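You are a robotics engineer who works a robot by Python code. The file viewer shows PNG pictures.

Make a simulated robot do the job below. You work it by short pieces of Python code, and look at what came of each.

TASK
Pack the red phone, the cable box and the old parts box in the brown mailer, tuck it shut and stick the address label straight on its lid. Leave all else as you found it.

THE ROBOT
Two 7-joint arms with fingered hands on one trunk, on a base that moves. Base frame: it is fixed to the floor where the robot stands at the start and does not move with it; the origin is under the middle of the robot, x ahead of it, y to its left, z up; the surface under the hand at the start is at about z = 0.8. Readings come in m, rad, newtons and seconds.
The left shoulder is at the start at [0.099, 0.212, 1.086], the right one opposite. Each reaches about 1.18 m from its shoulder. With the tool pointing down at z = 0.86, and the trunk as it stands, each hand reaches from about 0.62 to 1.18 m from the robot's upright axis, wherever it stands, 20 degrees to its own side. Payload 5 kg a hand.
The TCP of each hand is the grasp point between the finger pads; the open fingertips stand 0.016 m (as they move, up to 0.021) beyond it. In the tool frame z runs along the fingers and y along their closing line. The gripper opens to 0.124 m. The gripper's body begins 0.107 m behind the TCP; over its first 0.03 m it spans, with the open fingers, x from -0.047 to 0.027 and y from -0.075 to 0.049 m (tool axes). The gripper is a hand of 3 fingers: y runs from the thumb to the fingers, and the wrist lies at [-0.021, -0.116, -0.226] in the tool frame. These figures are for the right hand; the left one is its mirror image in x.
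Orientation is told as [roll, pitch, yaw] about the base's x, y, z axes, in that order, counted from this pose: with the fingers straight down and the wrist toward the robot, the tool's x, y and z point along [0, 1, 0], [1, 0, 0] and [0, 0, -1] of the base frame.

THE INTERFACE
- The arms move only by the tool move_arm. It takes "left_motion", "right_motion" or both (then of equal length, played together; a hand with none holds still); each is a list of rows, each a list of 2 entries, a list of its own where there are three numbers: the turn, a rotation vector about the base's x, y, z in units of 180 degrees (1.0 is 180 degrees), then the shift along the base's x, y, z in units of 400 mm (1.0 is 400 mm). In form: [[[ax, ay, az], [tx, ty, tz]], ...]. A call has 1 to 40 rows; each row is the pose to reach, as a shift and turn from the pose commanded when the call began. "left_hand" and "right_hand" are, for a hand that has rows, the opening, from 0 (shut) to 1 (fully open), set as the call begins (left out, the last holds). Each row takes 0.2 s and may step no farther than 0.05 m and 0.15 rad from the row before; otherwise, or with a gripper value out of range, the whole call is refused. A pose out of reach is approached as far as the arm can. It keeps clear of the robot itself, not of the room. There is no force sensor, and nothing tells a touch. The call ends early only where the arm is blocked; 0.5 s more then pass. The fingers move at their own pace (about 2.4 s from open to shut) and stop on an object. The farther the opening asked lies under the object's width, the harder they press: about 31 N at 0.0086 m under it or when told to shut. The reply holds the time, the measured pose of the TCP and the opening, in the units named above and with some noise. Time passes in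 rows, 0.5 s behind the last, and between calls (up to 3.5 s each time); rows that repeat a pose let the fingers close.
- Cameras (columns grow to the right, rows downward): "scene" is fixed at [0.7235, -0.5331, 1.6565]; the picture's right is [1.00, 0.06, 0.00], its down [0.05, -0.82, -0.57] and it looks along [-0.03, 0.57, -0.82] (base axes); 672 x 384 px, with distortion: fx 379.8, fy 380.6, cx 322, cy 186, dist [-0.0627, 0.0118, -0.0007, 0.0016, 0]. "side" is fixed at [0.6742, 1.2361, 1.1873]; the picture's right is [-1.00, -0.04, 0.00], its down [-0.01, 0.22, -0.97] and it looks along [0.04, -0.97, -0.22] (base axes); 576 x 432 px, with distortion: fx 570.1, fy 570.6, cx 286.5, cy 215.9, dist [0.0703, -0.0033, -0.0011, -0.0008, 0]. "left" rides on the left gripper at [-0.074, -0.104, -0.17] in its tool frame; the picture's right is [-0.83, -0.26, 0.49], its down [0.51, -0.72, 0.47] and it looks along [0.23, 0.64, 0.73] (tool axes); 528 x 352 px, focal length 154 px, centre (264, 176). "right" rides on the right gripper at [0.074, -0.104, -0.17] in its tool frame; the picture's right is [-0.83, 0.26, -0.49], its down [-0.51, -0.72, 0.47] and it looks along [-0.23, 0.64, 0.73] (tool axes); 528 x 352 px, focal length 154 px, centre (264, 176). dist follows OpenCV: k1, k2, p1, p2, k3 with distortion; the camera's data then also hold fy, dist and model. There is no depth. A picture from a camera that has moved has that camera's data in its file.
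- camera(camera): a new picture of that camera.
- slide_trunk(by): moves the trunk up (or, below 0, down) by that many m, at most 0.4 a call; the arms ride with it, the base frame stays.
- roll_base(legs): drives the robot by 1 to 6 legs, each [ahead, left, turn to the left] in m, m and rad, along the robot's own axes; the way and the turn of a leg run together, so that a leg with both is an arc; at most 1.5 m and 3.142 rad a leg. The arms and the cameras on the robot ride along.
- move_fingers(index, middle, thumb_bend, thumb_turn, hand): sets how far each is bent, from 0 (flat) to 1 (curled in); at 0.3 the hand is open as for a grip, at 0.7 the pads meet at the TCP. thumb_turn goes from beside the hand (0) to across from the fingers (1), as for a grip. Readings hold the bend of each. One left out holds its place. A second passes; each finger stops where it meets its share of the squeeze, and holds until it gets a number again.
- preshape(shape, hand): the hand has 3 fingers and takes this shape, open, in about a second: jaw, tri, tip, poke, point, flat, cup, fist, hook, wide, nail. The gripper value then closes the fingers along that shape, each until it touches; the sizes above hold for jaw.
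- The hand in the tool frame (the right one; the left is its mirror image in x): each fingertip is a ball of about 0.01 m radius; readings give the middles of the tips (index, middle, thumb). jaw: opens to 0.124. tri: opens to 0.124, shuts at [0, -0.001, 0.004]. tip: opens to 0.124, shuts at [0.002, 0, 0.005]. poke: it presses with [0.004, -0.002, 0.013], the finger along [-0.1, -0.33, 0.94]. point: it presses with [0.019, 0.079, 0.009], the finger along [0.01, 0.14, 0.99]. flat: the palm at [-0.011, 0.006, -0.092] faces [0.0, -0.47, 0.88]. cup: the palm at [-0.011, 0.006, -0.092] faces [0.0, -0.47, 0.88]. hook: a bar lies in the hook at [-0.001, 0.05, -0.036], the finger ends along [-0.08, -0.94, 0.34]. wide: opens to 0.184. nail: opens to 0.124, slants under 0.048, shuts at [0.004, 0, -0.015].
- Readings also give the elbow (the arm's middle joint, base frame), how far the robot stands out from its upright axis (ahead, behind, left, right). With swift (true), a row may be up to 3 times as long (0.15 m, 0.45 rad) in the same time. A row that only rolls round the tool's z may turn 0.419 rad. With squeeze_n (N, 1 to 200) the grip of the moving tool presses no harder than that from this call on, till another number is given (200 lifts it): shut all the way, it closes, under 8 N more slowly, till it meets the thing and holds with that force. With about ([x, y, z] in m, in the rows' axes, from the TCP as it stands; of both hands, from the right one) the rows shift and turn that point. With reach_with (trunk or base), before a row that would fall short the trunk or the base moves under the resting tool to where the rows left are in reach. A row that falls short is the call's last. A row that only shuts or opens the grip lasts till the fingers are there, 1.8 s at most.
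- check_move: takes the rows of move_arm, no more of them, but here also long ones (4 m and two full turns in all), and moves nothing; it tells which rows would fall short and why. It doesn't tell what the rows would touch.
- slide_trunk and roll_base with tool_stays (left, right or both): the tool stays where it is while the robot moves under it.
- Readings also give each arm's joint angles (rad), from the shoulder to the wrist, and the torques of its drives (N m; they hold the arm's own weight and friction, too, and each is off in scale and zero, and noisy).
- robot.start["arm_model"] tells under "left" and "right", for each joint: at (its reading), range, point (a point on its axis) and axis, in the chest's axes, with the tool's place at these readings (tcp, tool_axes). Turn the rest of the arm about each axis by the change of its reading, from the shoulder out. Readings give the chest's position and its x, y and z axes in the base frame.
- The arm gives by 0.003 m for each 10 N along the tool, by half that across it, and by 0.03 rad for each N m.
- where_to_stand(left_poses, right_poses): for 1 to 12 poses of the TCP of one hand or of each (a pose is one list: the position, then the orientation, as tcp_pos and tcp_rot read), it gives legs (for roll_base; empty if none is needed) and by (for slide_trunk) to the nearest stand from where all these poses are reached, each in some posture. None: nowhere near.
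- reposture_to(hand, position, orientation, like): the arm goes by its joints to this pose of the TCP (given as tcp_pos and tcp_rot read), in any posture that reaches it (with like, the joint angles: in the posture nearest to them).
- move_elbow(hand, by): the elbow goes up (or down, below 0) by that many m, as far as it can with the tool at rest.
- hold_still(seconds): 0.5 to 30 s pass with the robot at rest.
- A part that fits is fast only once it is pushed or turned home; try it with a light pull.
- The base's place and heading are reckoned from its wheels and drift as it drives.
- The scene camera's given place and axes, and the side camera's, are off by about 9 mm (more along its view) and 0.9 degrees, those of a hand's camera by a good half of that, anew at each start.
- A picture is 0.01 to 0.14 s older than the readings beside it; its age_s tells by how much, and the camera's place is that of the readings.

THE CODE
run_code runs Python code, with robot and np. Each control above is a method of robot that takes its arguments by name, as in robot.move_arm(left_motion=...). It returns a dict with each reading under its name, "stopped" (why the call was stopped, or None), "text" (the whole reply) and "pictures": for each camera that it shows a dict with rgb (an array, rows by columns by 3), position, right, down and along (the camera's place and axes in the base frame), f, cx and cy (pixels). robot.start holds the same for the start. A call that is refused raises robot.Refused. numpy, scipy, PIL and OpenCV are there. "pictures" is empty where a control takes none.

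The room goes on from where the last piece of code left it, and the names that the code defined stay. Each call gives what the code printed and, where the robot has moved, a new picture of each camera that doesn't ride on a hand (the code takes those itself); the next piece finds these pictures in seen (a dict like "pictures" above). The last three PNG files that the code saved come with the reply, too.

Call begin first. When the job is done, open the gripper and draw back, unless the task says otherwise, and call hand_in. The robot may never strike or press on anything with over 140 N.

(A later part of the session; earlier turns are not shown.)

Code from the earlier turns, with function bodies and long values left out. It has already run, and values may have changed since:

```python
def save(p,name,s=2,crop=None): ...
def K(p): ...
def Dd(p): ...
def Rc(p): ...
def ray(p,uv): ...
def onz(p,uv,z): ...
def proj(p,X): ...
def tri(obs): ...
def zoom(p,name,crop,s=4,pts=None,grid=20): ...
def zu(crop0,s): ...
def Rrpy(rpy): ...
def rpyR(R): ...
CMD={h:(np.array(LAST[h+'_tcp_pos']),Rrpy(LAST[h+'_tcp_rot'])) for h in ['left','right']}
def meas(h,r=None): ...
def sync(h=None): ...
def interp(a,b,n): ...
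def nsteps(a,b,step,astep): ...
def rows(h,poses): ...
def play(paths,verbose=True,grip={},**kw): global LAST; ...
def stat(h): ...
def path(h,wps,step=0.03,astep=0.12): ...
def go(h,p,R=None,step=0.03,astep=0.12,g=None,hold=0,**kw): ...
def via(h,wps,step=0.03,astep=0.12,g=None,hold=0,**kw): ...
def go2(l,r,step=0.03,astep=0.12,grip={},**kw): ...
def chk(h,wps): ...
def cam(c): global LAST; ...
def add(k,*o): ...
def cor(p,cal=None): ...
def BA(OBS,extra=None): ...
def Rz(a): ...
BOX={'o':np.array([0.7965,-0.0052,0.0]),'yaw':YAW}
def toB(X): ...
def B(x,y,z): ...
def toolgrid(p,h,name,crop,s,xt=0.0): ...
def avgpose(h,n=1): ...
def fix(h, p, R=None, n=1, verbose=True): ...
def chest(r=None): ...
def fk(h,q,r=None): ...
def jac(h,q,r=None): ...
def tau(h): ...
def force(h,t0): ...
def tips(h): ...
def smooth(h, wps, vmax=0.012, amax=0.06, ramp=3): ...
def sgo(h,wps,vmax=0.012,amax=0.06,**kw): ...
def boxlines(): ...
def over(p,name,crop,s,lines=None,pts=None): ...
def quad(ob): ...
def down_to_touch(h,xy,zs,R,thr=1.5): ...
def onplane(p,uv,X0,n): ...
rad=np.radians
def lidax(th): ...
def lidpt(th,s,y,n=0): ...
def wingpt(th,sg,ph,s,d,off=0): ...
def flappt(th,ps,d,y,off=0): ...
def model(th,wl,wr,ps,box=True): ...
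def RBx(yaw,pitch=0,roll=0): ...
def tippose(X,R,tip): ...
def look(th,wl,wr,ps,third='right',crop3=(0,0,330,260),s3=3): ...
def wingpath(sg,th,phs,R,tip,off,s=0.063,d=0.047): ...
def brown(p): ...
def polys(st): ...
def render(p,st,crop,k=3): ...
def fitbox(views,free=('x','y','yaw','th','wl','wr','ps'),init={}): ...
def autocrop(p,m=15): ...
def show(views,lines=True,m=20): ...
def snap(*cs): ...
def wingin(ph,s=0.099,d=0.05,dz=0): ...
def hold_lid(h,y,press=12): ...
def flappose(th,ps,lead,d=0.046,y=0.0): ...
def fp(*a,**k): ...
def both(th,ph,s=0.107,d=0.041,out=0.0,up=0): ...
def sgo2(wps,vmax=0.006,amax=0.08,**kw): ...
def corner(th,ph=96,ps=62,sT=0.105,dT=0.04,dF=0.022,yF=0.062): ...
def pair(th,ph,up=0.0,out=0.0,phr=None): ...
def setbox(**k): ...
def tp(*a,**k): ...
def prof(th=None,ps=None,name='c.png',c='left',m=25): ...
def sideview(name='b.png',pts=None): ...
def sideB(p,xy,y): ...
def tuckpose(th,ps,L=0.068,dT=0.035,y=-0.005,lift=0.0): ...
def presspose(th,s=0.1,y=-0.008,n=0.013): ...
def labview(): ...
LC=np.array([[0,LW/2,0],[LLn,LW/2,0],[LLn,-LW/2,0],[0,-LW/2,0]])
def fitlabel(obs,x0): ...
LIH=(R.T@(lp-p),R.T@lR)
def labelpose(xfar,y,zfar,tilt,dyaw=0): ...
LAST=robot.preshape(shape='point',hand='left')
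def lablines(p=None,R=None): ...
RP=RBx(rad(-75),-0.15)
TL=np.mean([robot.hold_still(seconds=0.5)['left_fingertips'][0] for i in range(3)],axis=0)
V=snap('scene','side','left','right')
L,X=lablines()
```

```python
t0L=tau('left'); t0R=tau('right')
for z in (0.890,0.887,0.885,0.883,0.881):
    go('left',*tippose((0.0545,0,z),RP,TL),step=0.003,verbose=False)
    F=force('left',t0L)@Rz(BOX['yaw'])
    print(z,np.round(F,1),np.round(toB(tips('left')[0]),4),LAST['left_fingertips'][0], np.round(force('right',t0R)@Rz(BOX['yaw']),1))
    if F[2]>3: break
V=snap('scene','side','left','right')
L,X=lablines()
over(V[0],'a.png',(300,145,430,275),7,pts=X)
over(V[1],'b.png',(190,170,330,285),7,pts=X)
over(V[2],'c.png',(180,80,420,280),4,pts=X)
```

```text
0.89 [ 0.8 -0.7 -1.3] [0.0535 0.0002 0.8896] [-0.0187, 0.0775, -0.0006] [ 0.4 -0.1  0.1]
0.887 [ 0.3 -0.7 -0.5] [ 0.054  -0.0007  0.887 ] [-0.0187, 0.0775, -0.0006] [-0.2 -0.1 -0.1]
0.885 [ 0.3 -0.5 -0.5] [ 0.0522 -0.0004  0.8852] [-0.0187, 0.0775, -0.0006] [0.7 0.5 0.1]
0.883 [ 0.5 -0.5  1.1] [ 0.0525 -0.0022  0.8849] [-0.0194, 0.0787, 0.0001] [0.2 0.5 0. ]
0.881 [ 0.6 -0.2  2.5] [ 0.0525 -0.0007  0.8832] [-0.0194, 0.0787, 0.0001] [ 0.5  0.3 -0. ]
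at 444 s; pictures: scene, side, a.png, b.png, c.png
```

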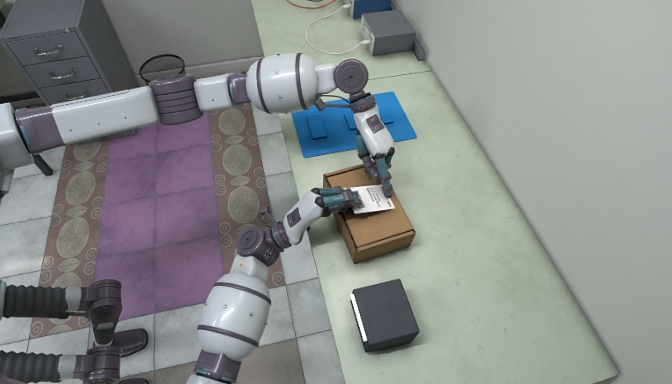

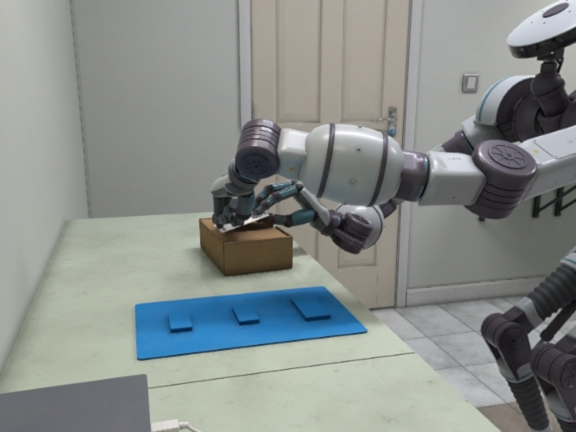

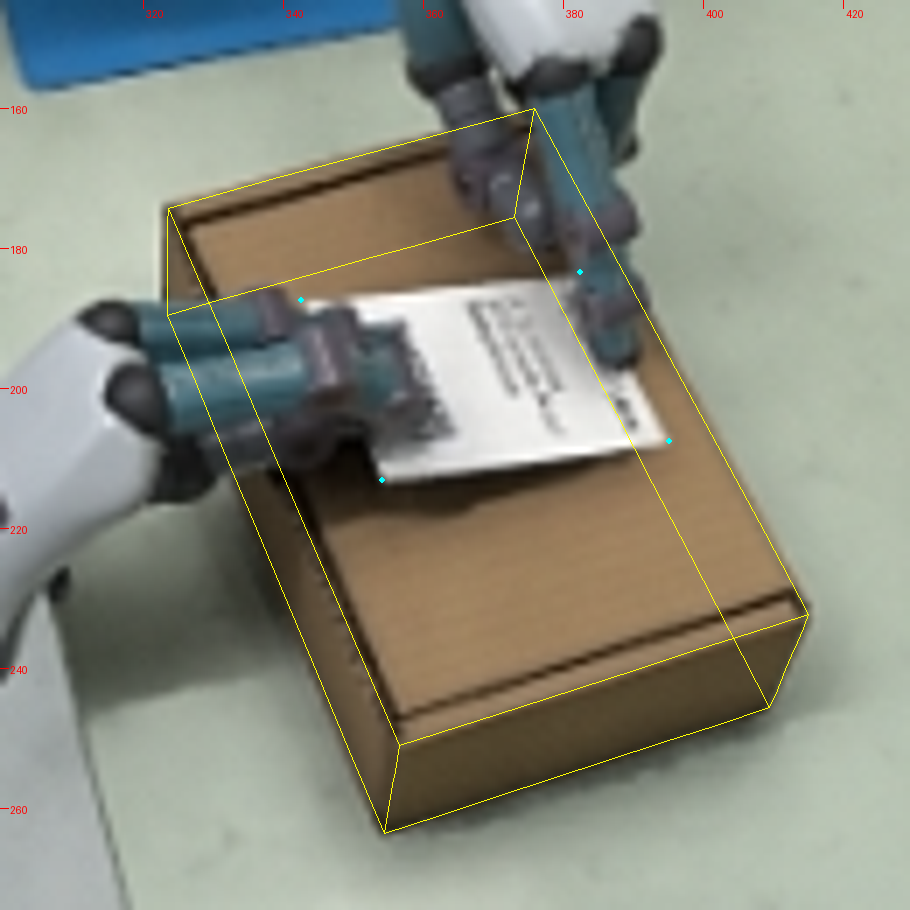

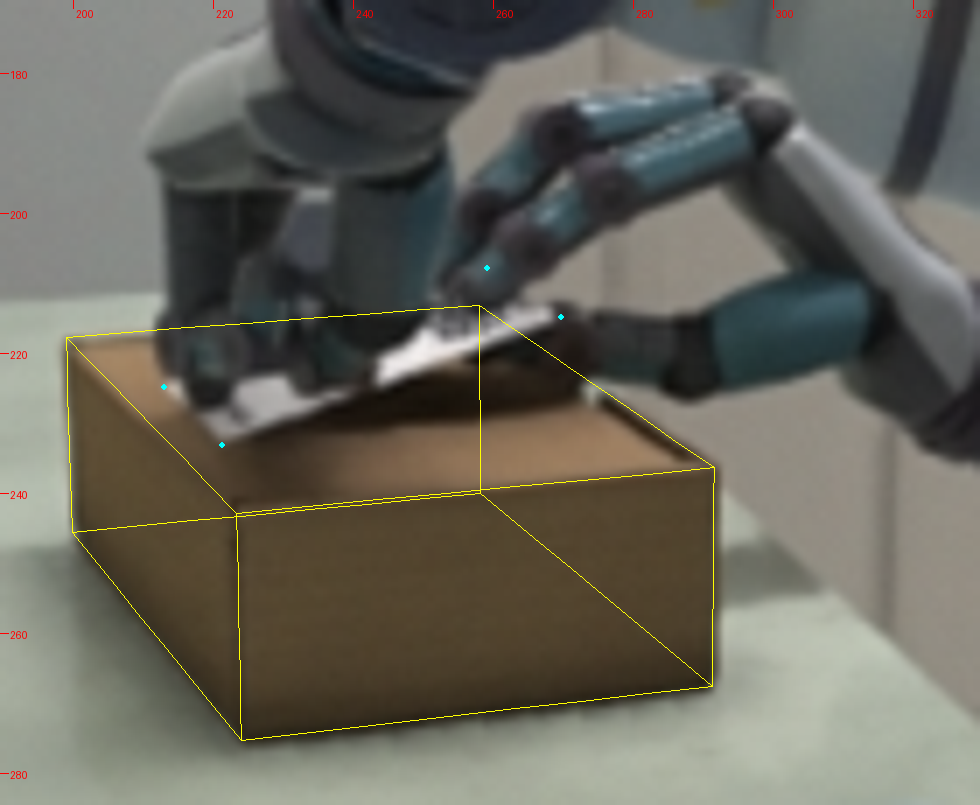

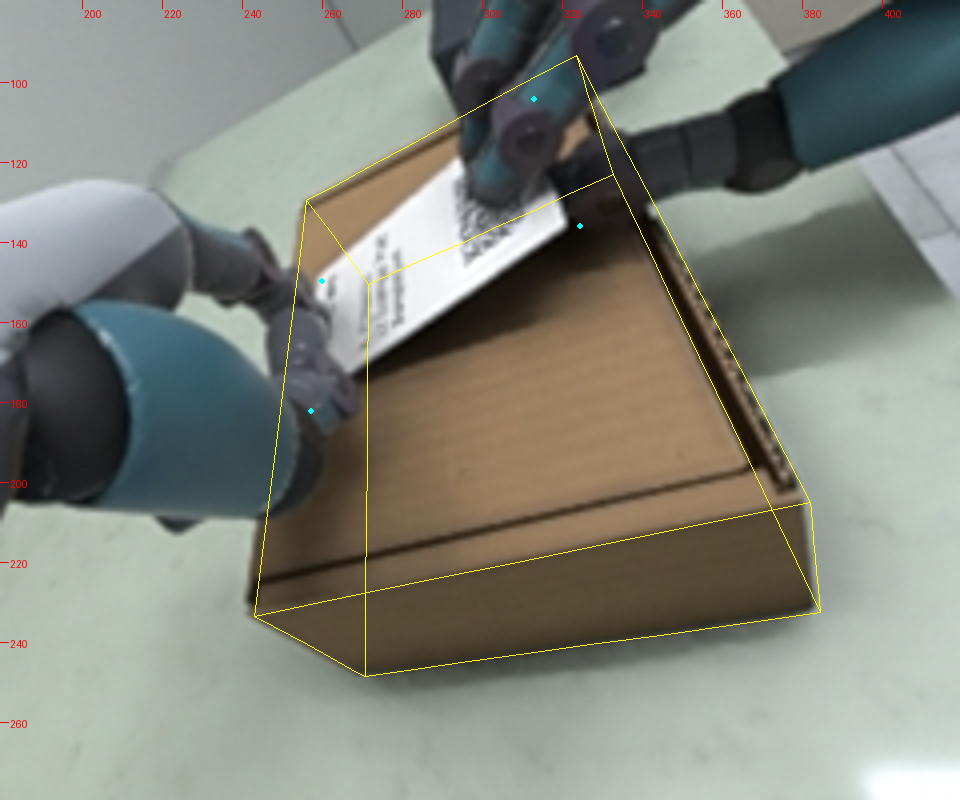

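```python
go('left',*tippose((0.0545,0,0.879),RP,TL),step=0.003,verbose=False)
print(np.round(force('left',t0L)@Rz(BOX['yaw']),1),np.round(toB(tips('left')[0]),4))
print({k:v for k,v in LAST.items() if k.startswith('right') and 'joint' not in k and 'torq' not in k})
```

```text
[ 0.3 -0.5  3.4] [ 0.0546 -0.0011  0.8825]
{'right_tcp_pos': [0.7651, -0.0347, 0.9024], 'right_tcp_rot': [0.325, -1.37, 0.053], 'right_gripper_width': 0.0, 'right_shape': 'jaw', 'right_bend': [0.71, 0.7, 0.71, 1.0], 'right_fingertips': [[0.0085, 0.0066, 0.004], [-0.0164, 0.0084, 0.0051], [-0.0006, -0.0087, 0.0028]], 'right_elbow': [0.4415, -0.5679, 0.8177]}
at 444 s; pictures: scene, side
```

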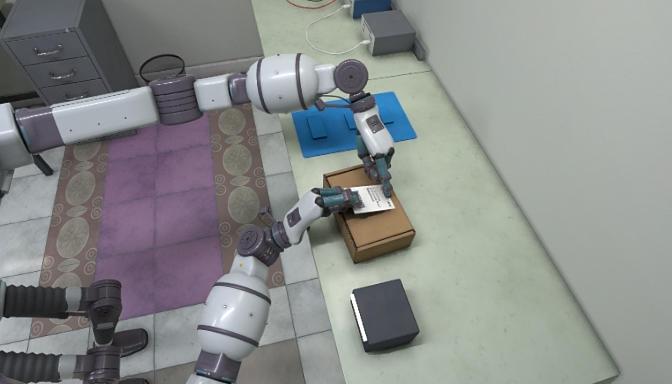

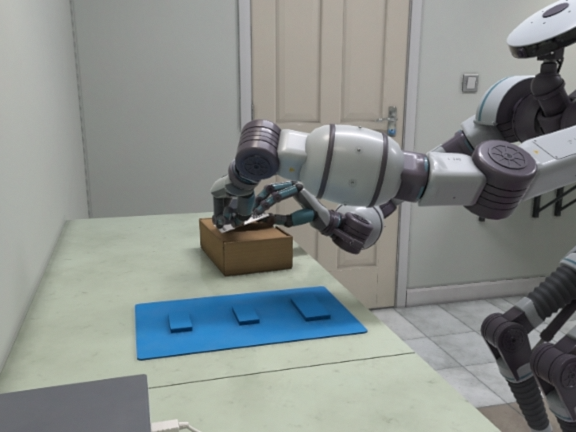

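```python
LAST=robot.move_fingers(hand='right',index=0.6,middle=0.6,thumb_bend=0.69)
print(LAST['right_bend'],LAST['right_fingertips'],[np.round(toB(t),4) for t in tips('right')])
print(np.round(force('left',t0L)@Rz(BOX['yaw']),1),np.round(toB(tips('left')[0]),4))
def look3(cropL=(180,80,420,280),pts=None,lines=None):
    global V
    V=snap('scene','side','left','right')
    over(V[0],'a.png',(300,145,430,275),7,pts=pts,lines=lines)
    over(V[1],'b.png',(190,170,330,285),7,pts=pts,lines=lines)
    over(V[2],'c.png',cropL,4,pts=pts,lines=lines)
look3(lines=[])
```

```text
[0.62, 0.6, 0.69, 1.0] [[0.0079, 0.0228, 0.0053], [-0.0156, 0.0253, 0.005], [-0.0023, -0.0109, 0.0031]] [array([-0.0321,  0.0053,  0.9237]), array([-0.0322, -0.0183,  0.9248]), array([-0.0407, -0.0026,  0.8905])]
[ 1.4 -1.4  4.1] [ 0.0536 -0.0003  0.8823]
at 446 s; pictures: scene, side, a.png, b.png, c.png
```

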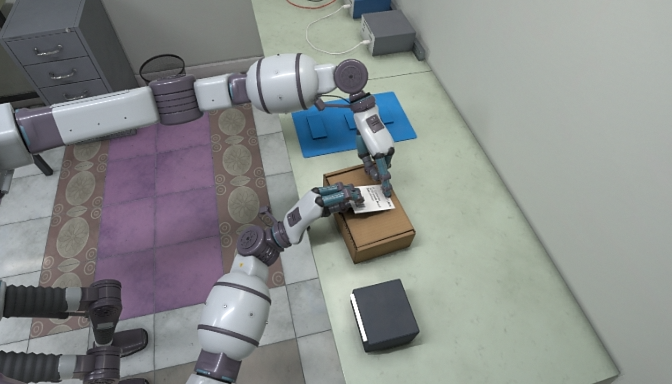

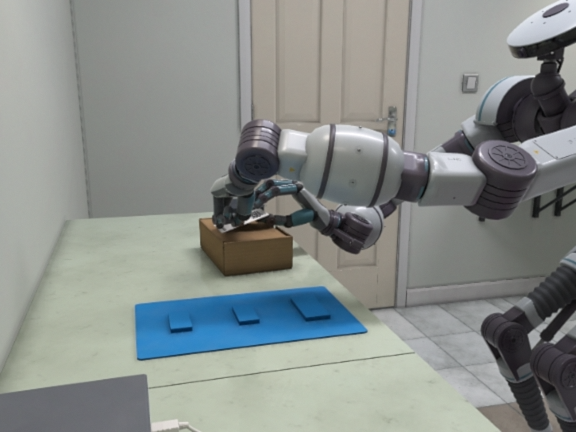

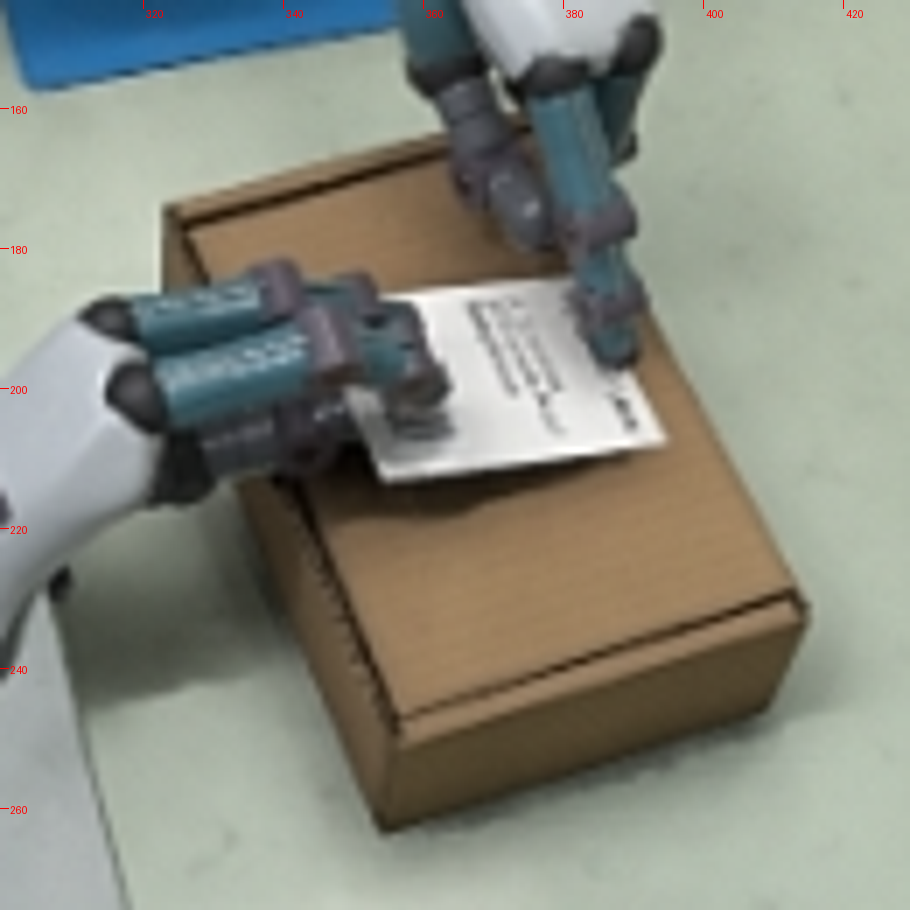

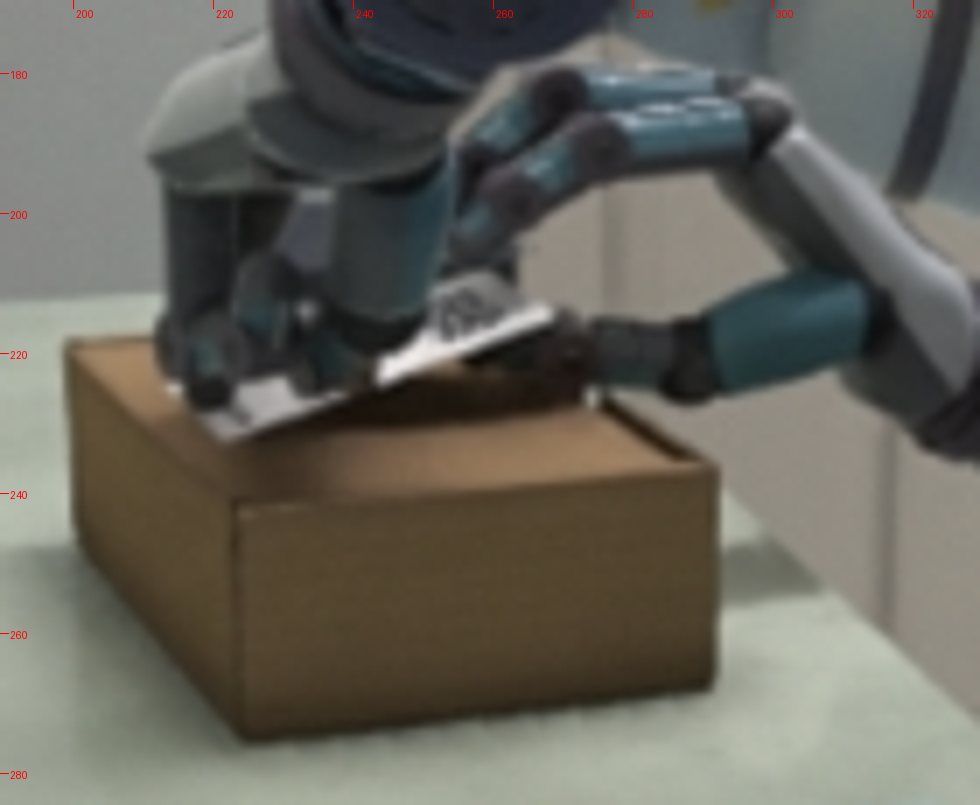

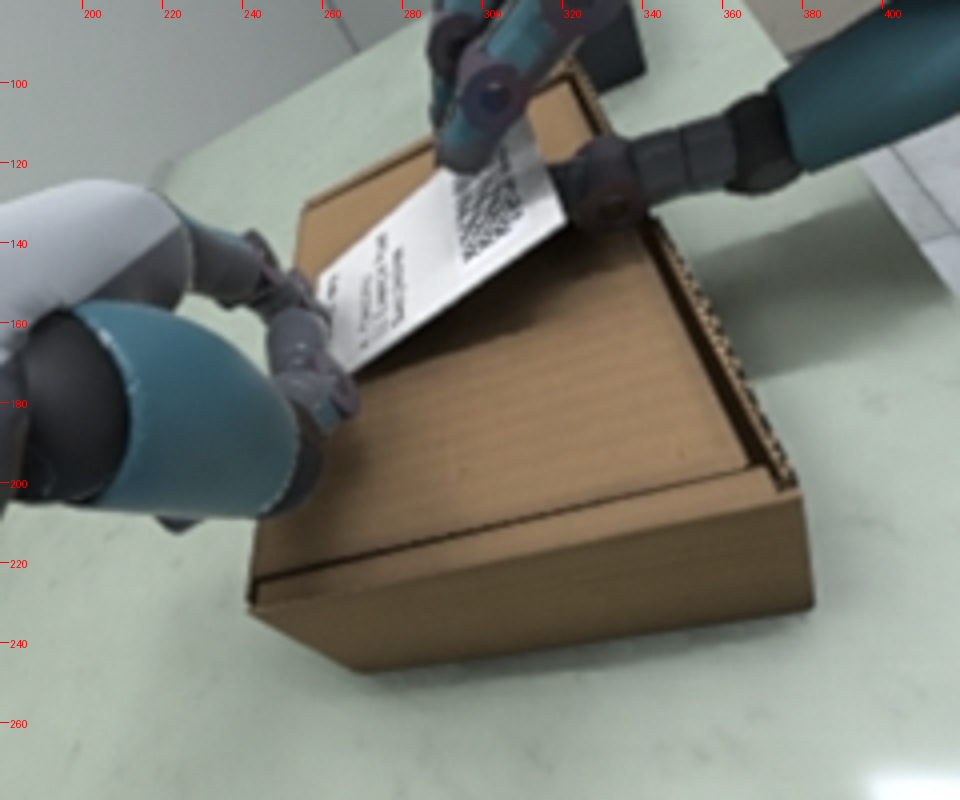

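```python
ex=Rz(BOX['yaw'])[:,0]
p,R=CMD['right']
r=chk('right',[(p-ex*0.015,R),(p-ex*0.04,R)])
if 'every row' in r['text']:
    sgo('right',[(p-ex*0.014,R)],vmax=0.002)
    print(np.round(force('left',t0L)@Rz(BOX['yaw']),1),np.round(toB(tips('left')[0]),4),[np.round(toB(t),4) for t in tips('right')])
    look3(lines=[])
```

```text
every row is in reach
right fingertips at the last pose, as now bent (base frame): [[0.736, -0.039, 0.923], [0.745, -0.061, 0.925], [0.731, -0.048, 0.894]]
right pos [ 0.7554 -0.0381  0.9009] rpy [ 0.325 -1.371  0.052] err mm [-0.4 -0.4 -0.2] rot err [ 0.002  0.001 -0.003] w 0.0213 t 448.9
[ 1.1 -1.7  3.8] [0.0552 0.0013 0.8822] [array([-0.0451,  0.0057,  0.9228]), array([-0.0453, -0.0179,  0.9238]), array([-0.0538, -0.0014,  0.8873])]
at 449 s; pictures: scene, side, a.png, b.png, c.png
```

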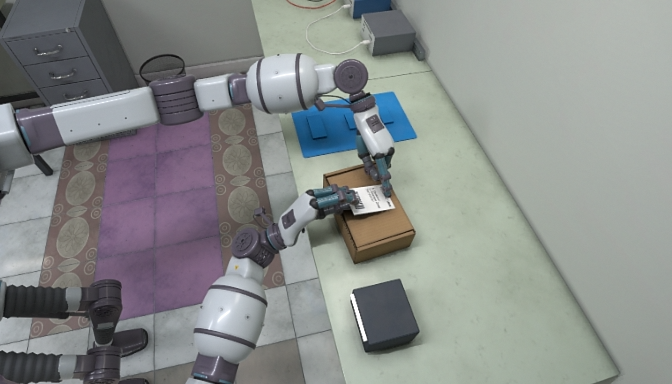

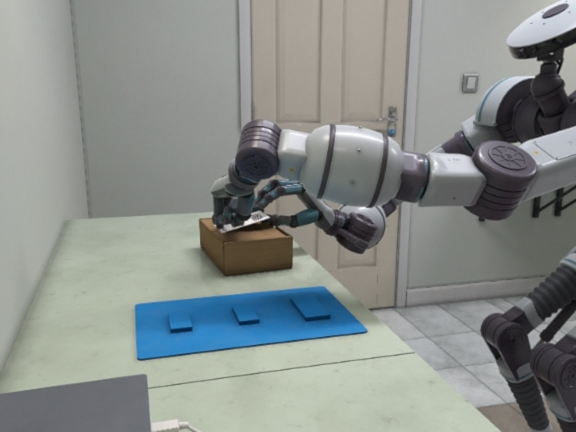

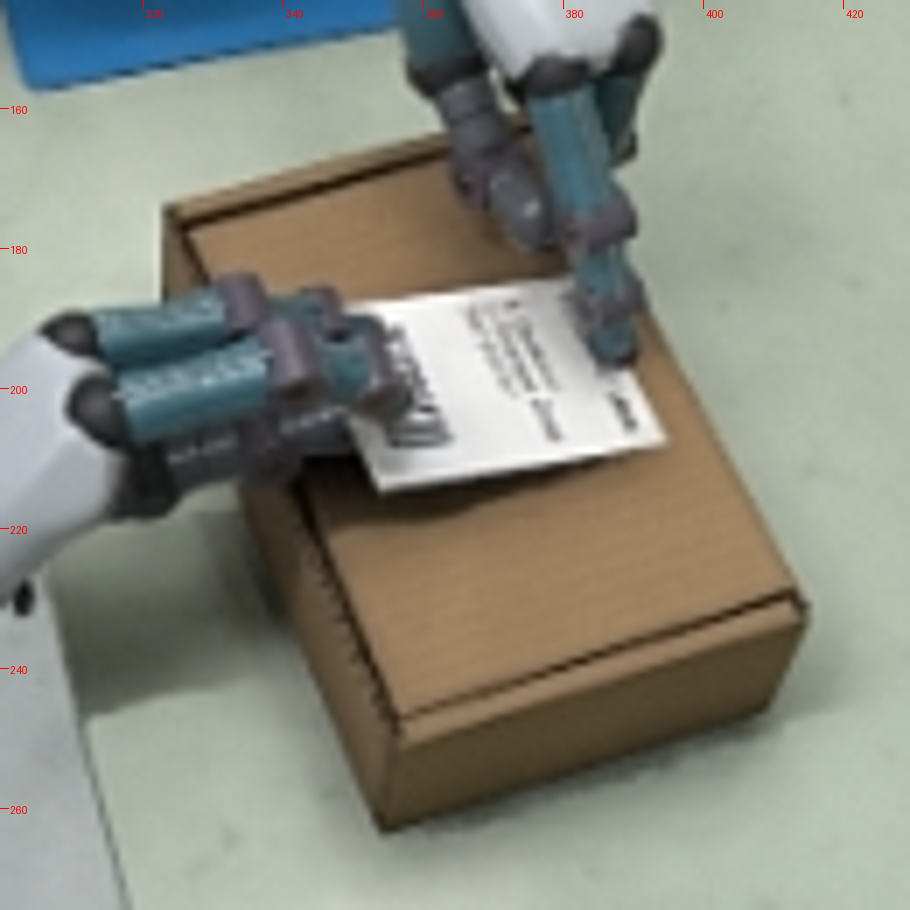

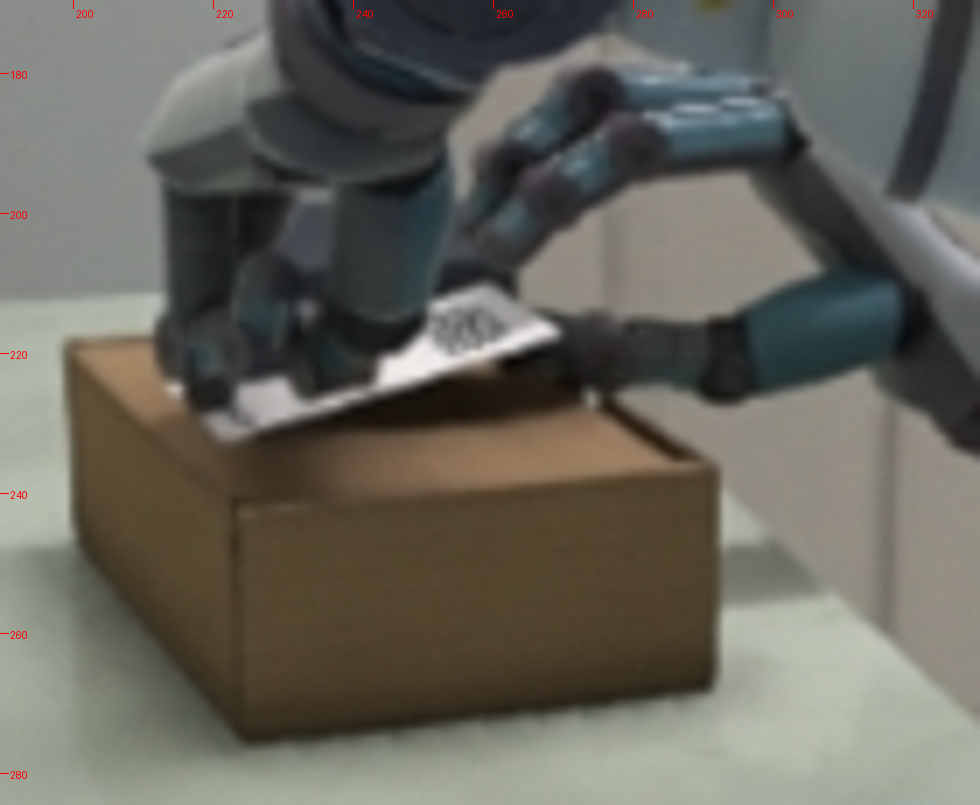

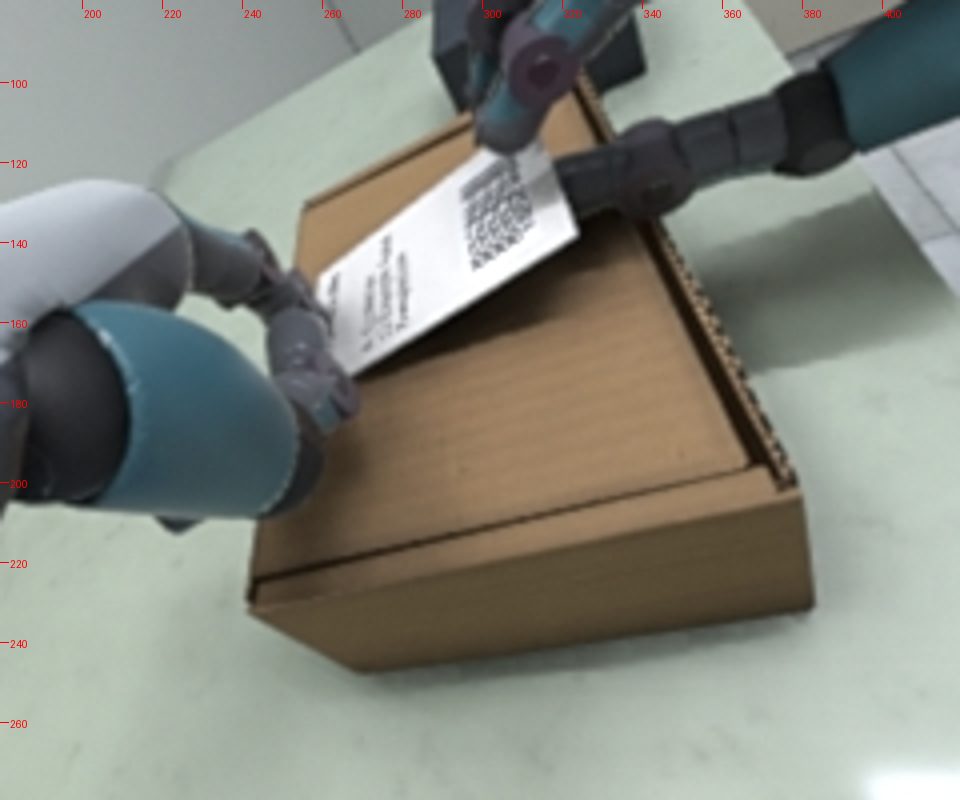

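```python
sgo('right',[(p-ex*0.034,R)],vmax=0.002)
print(np.round(force('left',t0L)@Rz(BOX['yaw']),1),np.round(toB(tips('left')[0]),4),[np.round(toB(t),4) for t in tips('right')])
look3(lines=[])
```

```text
right pos [ 0.7352 -0.0451  0.9018] rpy [ 0.323 -1.371  0.054] err mm [-2.1  0.1  0.7] rot err [ 0.002  0.001 -0.003] w 0.0237 t 452.0
[0.3 0.4 3.6] [0.0531 0.0033 0.8812] [array([-0.066 ,  0.0071,  0.9258]), array([-0.0667, -0.0159,  0.924 ]), array([-0.0751, -0.0003,  0.8882])]
at 452 s; pictures: scene, side, a.png, b.png, c.png
```

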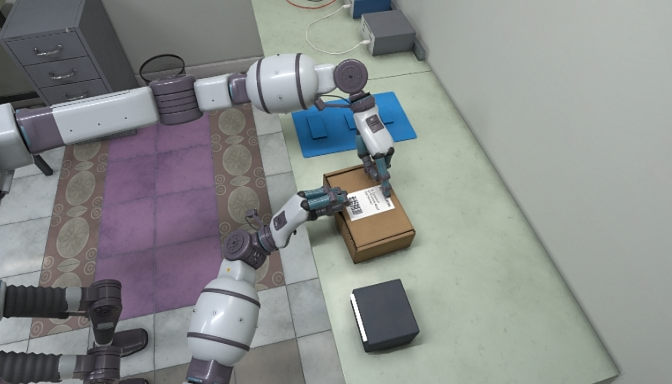

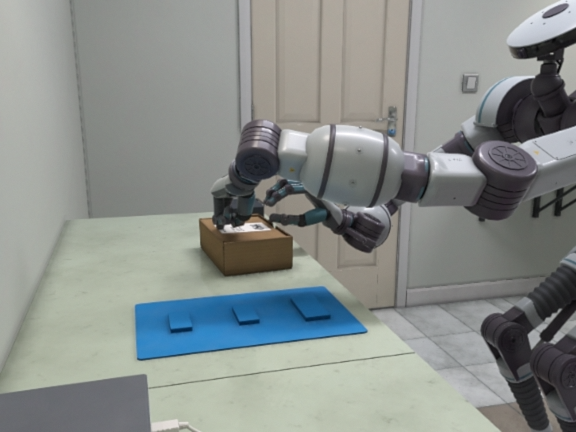

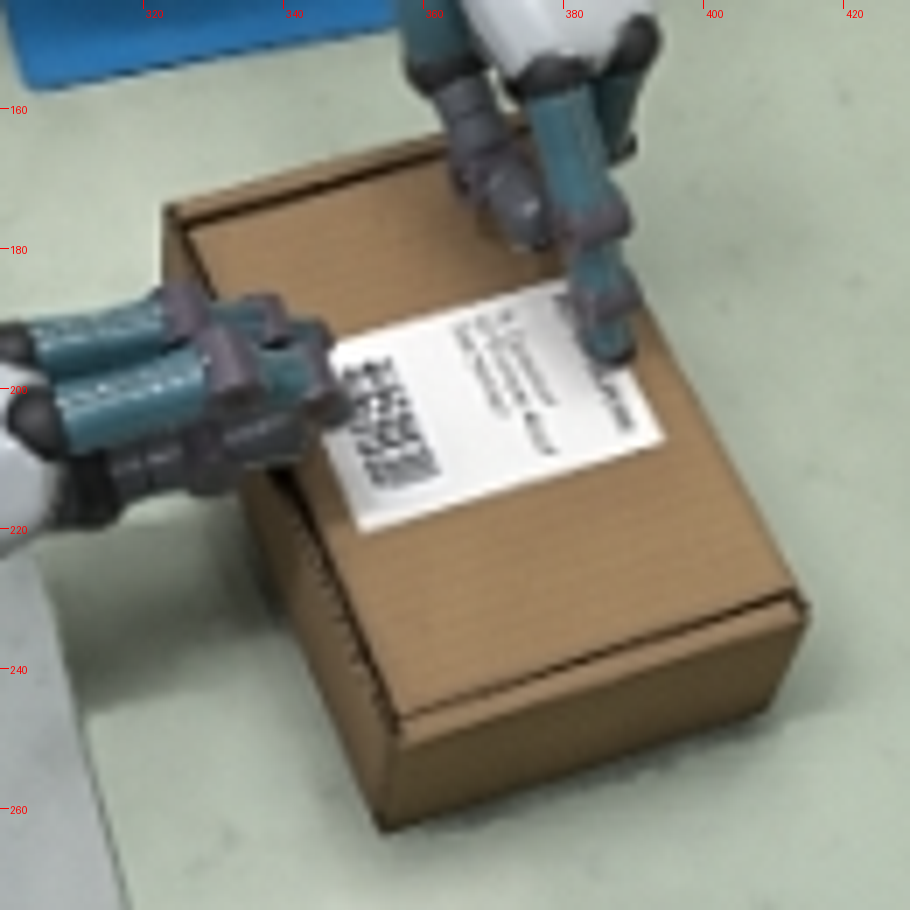

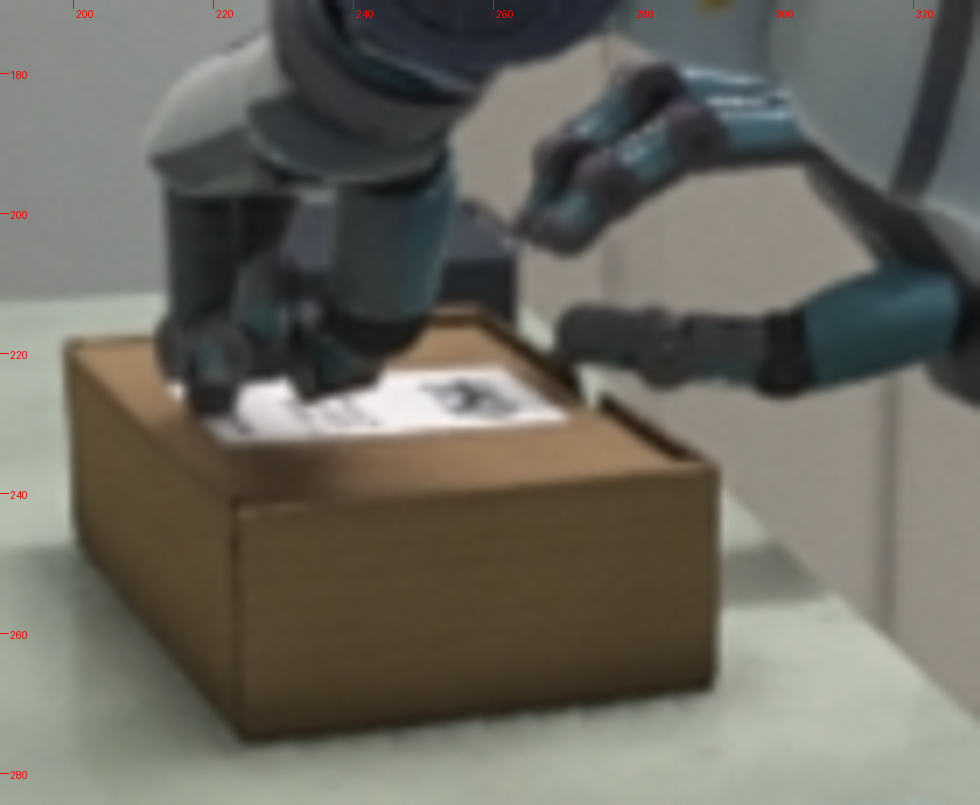

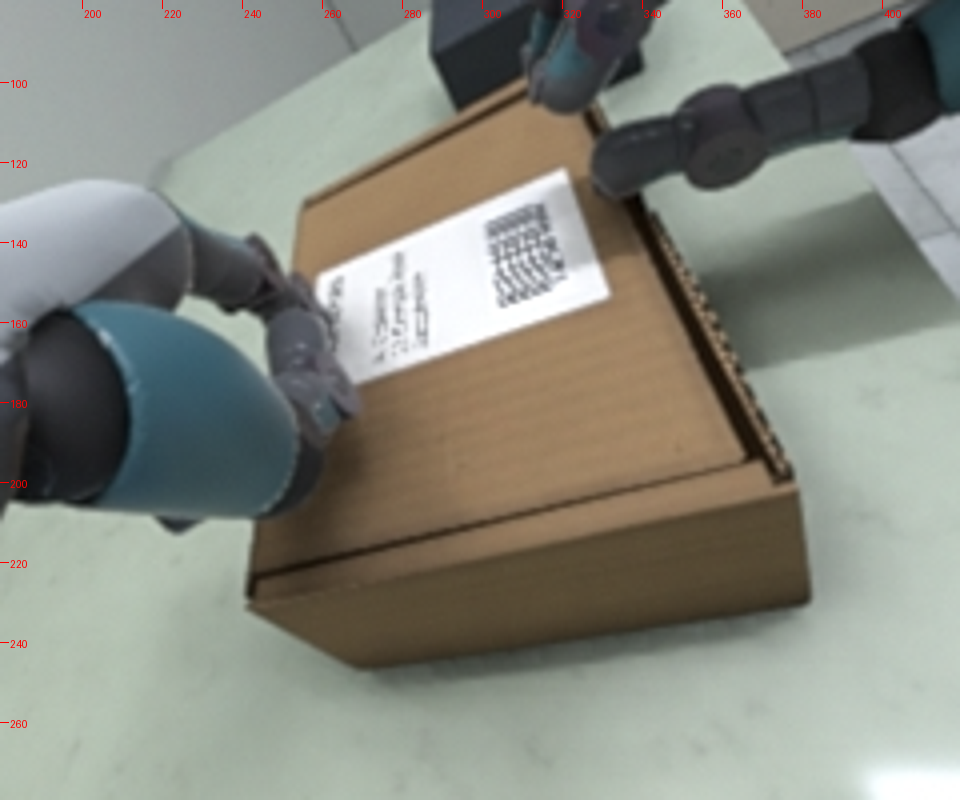

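```python
p2=p-ex*0.05+np.array([0,0,0.03]); p3=p-ex*0.07+np.array([0,0,0.10])
r=chk('right',[(p2,R),(p3,R)])
if 'every row' in r['text']: sgo('right',[(p2,R),(p3,R)],vmax=0.015)
sgo('left',[tippose((0.0545,0,0.90),RP,TL),tippose((0.08,0.04,0.96),RP,TL)],vmax=0.012)
look3(cropL=(200,100,440,300),lines=[])
```

```text
every row is in reach
right fingertips at the last pose, as now bent (base frame): [[0.709, -0.05, 1.026], [0.717, -0.071, 1.025], [0.703, -0.06, 0.989]]
right pos [ 0.7029 -0.0597  1.0009] rpy [ 0.323 -1.371  0.054] err mm [-1.  -0.8 -0.2] rot err [ 0.002  0.001 -0.003] w 0.0239 t 454.5
left pos [0.8322 0.1229 0.949 ] rpy [ 0.003 -0.151 -0.917] err mm [-0.9  0.   1.2] rot err [ 0.001 -0.003  0.003] w 0.1191 t 457.4
at 457 s; pictures: scene, side, a.png, b.png, c.png
```

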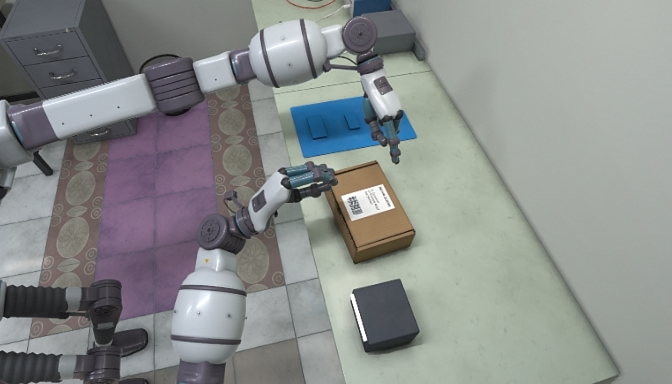

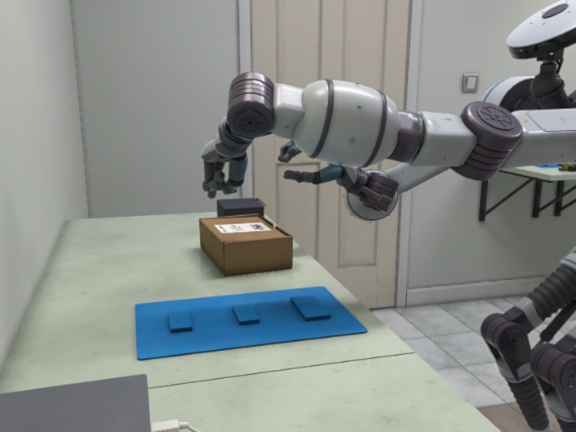

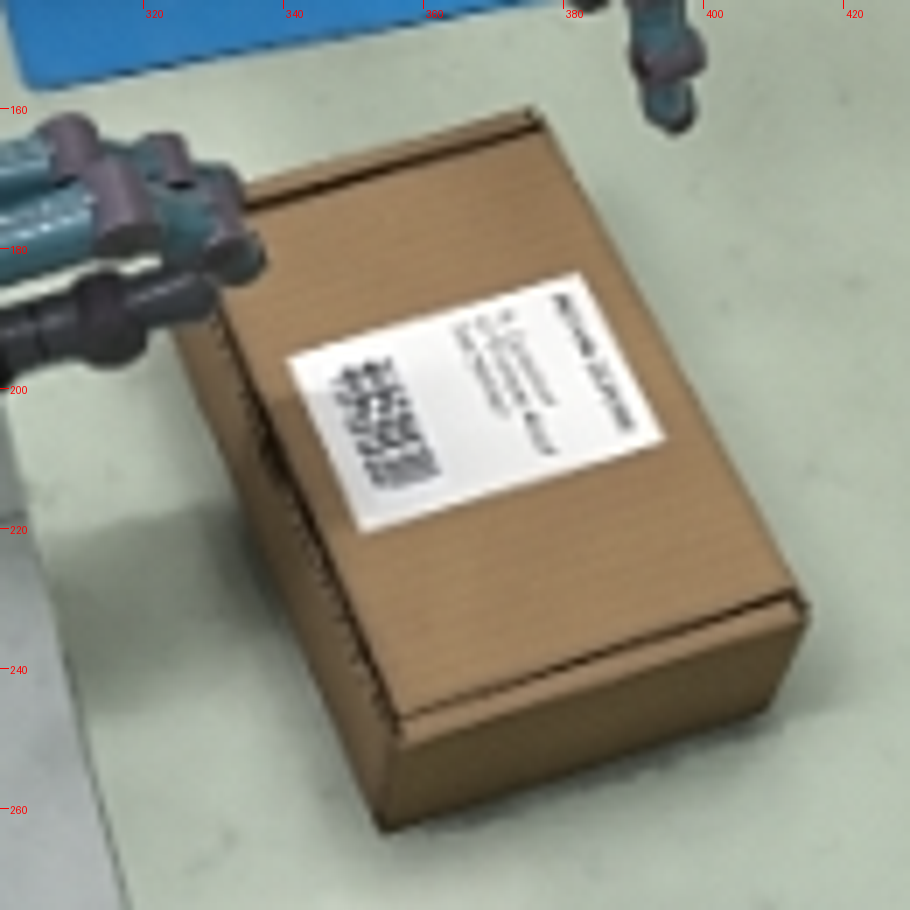

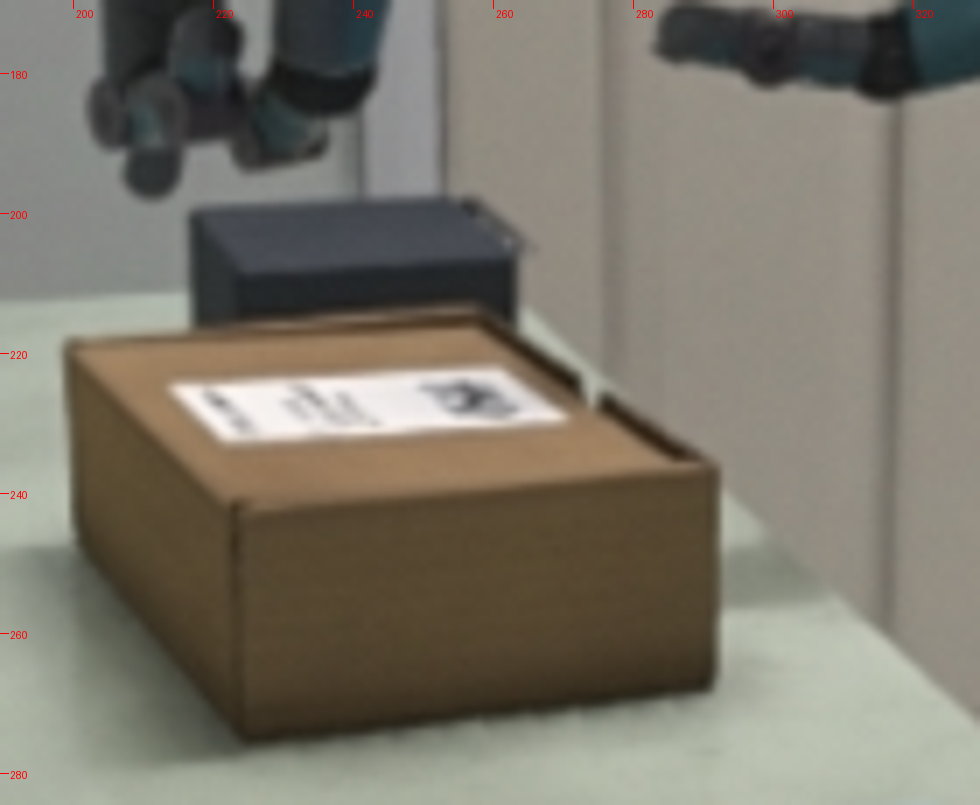

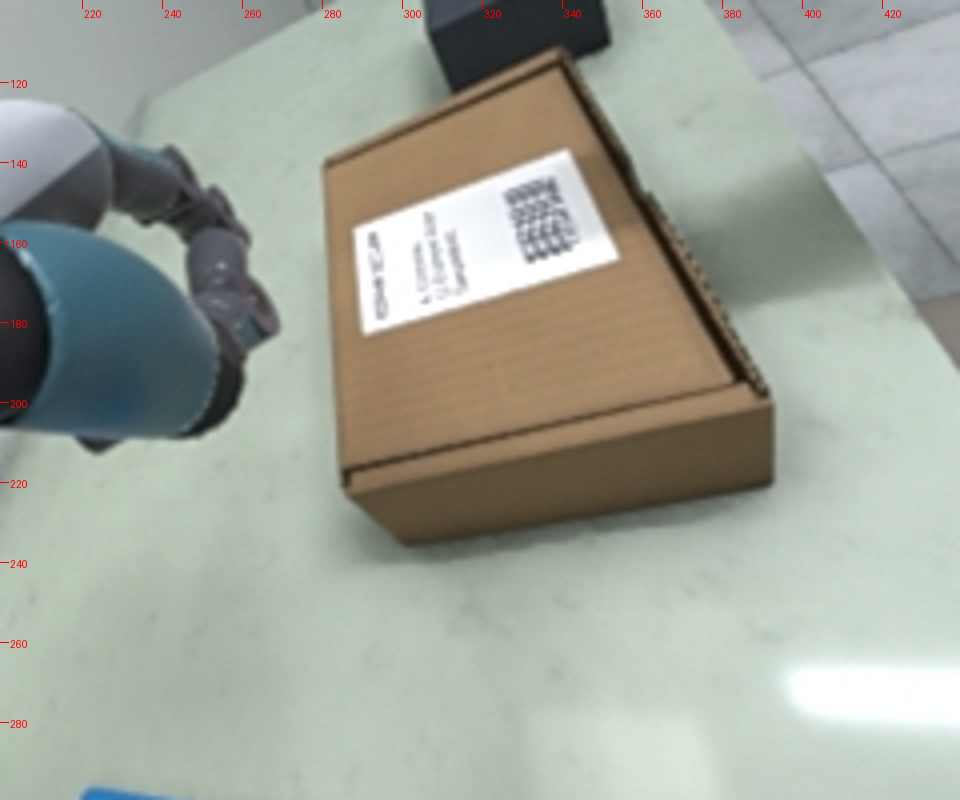

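```python
def lidz(x): return 0.873-(0.0745-x)*np.tan(rad(1.8))
def onlid(pic,uv):
    z=0.871
    for i in range(3):
        X=np.array(onz(pic,uv,z)).reshape(-1)[:3]; z=lidz(toB(X)[0])
    return toB(X)
def Z(crop0,s,x,y): return (x/s+crop0[0]-.5,y/s+crop0[1]-.5)
S=[onlid(V[0],Z((300,145),7,*q)) for q in [(287,359),(580,272),(666,438),(362,534)]]
Lf=[onlid(V[2],Z((200,100),4,*q)) for q in [(621,259),(362,336),(353,228),(570,149)]]
for Q in (S,Lf):
    Q=np.array(Q); print(np.round(Q,4), 'centre',np.round(Q.mean(0),4))
    print('angles',[np.round(np.degrees(np.arctan2(*(Q[(i+1)%4]-Q[i])[1::-1])),1) for i in range(4)])
# lid edges
E=np.array([onlid(V[0],Z((300,145),7,*q)) for q in [(543,126),(790,588),(400,716)]]); print(np.round(E,4),[np.round(np.degrees(np.arctan2(*(E[i+1]-E[i])[1::-1])),1) for i in range(2)])
E=np.array([onlid(V[2],Z((200,100),4,*q)) for q in [(736,380),(342,470),(324,170),(560,68)]]); print(np.round(E,4),[np.round(np.degrees(np.arctan2(*(E[(i+1)%4]-E[i])[1::-1])),1) for i in range(4)])
```

```text
[[-0.0552  0.0402  0.8689]
 [ 0.0593  0.0393  0.8725]
 [ 0.0585 -0.0366  0.8725]
 [-0.0562 -0.0363  0.8689]] centre [0.0016 0.0016 0.8707]
angles [np.float64(-0.5), np.float64(-90.6), np.float64(179.8), np.float64(89.3)]
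[[-0.0545  0.0382  0.8689]
 [ 0.0609  0.0373  0.8726]
 [ 0.0601 -0.0405  0.8725]
 [-0.0556 -0.0379  0.8689]] centre [ 0.0027 -0.0007  0.8707]
angles [np.float64(-0.4), np.float64(-90.6), np.float64(178.7), np.float64(89.2)]
[[ 0.074   0.1066  0.873 ]
 [ 0.0727 -0.1053  0.8729]
 [-0.0695 -0.1048  0.8685]] [np.float64(-90.4), np.float64(179.8)]
[[-0.0695  0.1027  0.8685]
 [ 0.0756  0.1048  0.873 ]
 [ 0.0759 -0.1043  0.873 ]
 [-0.0688 -0.1045  0.8685]] [np.float64(0.8), np.float64(-89.9), np.float64(-179.9), np.float64(90.2)]
at 457 s; pictures: none, as the robot has not moved
```

```python
RP2=RBx(rad(-70),-0.05)
def press(x,y,Fmax=8,hold=1.5,zmin=0.868,R=RP2):
    global LAST
    z0=lidz(x)+0.01
    wp=[tippose((x,y,z0+0.02),R,TL),tippose((x,y,z0+0.006),R,TL)]
    sgo('left',wp,vmax=0.012,verbose=False)
    go('left',*tippose((x,y,z0+0.003),R,TL),step=0.003,verbose=False)
    t0=tau('left')
    for z in np.arange(z0,zmin-1e-6,-0.002):
        go('left',*tippose((x,y,z),R,TL),step=0.003,verbose=False)
        F=force('left',t0)@Rz(BOX['yaw']); print(round(z,4),np.round(F,1),np.round(toB(tips('left')[0]),4))
        if F[2]>Fmax or np.linalg.norm(F[:2])>5: break
    LAST=robot.hold_still(seconds=hold)
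    print('held',np.round(force('left',t0)@Rz(BOX['yaw']),1),np.round(toB(tips('left')[0]),4))
def lift(x,y,R=RP2): sgo('left',[tippose((x,y,lidz(x)+0.03),R,TL)],vmax=0.006,verbose=False)
r=chk('left',[tippose((0.002,0,0.93),RP2,TL),tippose((0.002,0,0.87),RP2,TL),tippose((-0.045,-0.03,0.87),RP2,TL),tippose((0.05,-0.03,0.87),RP2,TL),tippose((0.05,0.03,0.87),RP2,TL),tippose((-0.045,0.03,0.87),RP2,TL)])
if 'every row' in r['text']:
    press(0.003,0.0,Fmax=8,hold=2)
    look3(cropL=(200,80,440,280),lines=[])
```

```text
every row is in reach
left fingertips at the last pose, as now bent (base frame): [[0.751, -0.006, 0.871], [0.715, 0.082, 0.935], [0.72, 0.022, 0.902]]
0.8808 [ 0.4 -0.2  0.4] [0.0009 0.0006 0.8821]
0.8788 [0.1 0.3 2.3] [ 0.0018 -0.0007  0.8803]
0.8768 [0.2 0.6 4. ] [ 0.0003 -0.0018  0.8791]
0.8748 [ 0.9 -0.7  5.5] [0.0019 0.0002 0.8797]
0.8728 [ 0.2 -0.4  7.6] [ 0.0028 -0.0002  0.8786]
0.8708 [ 0.8 -0.4  9.7] [ 0.0013 -0.0005  0.8801]
held [ 0.7 -1.6  9.7] [ 0.0012 -0.0003  0.8782]
at 467 s; pictures: scene, side, a.png, b.png, c.png
```

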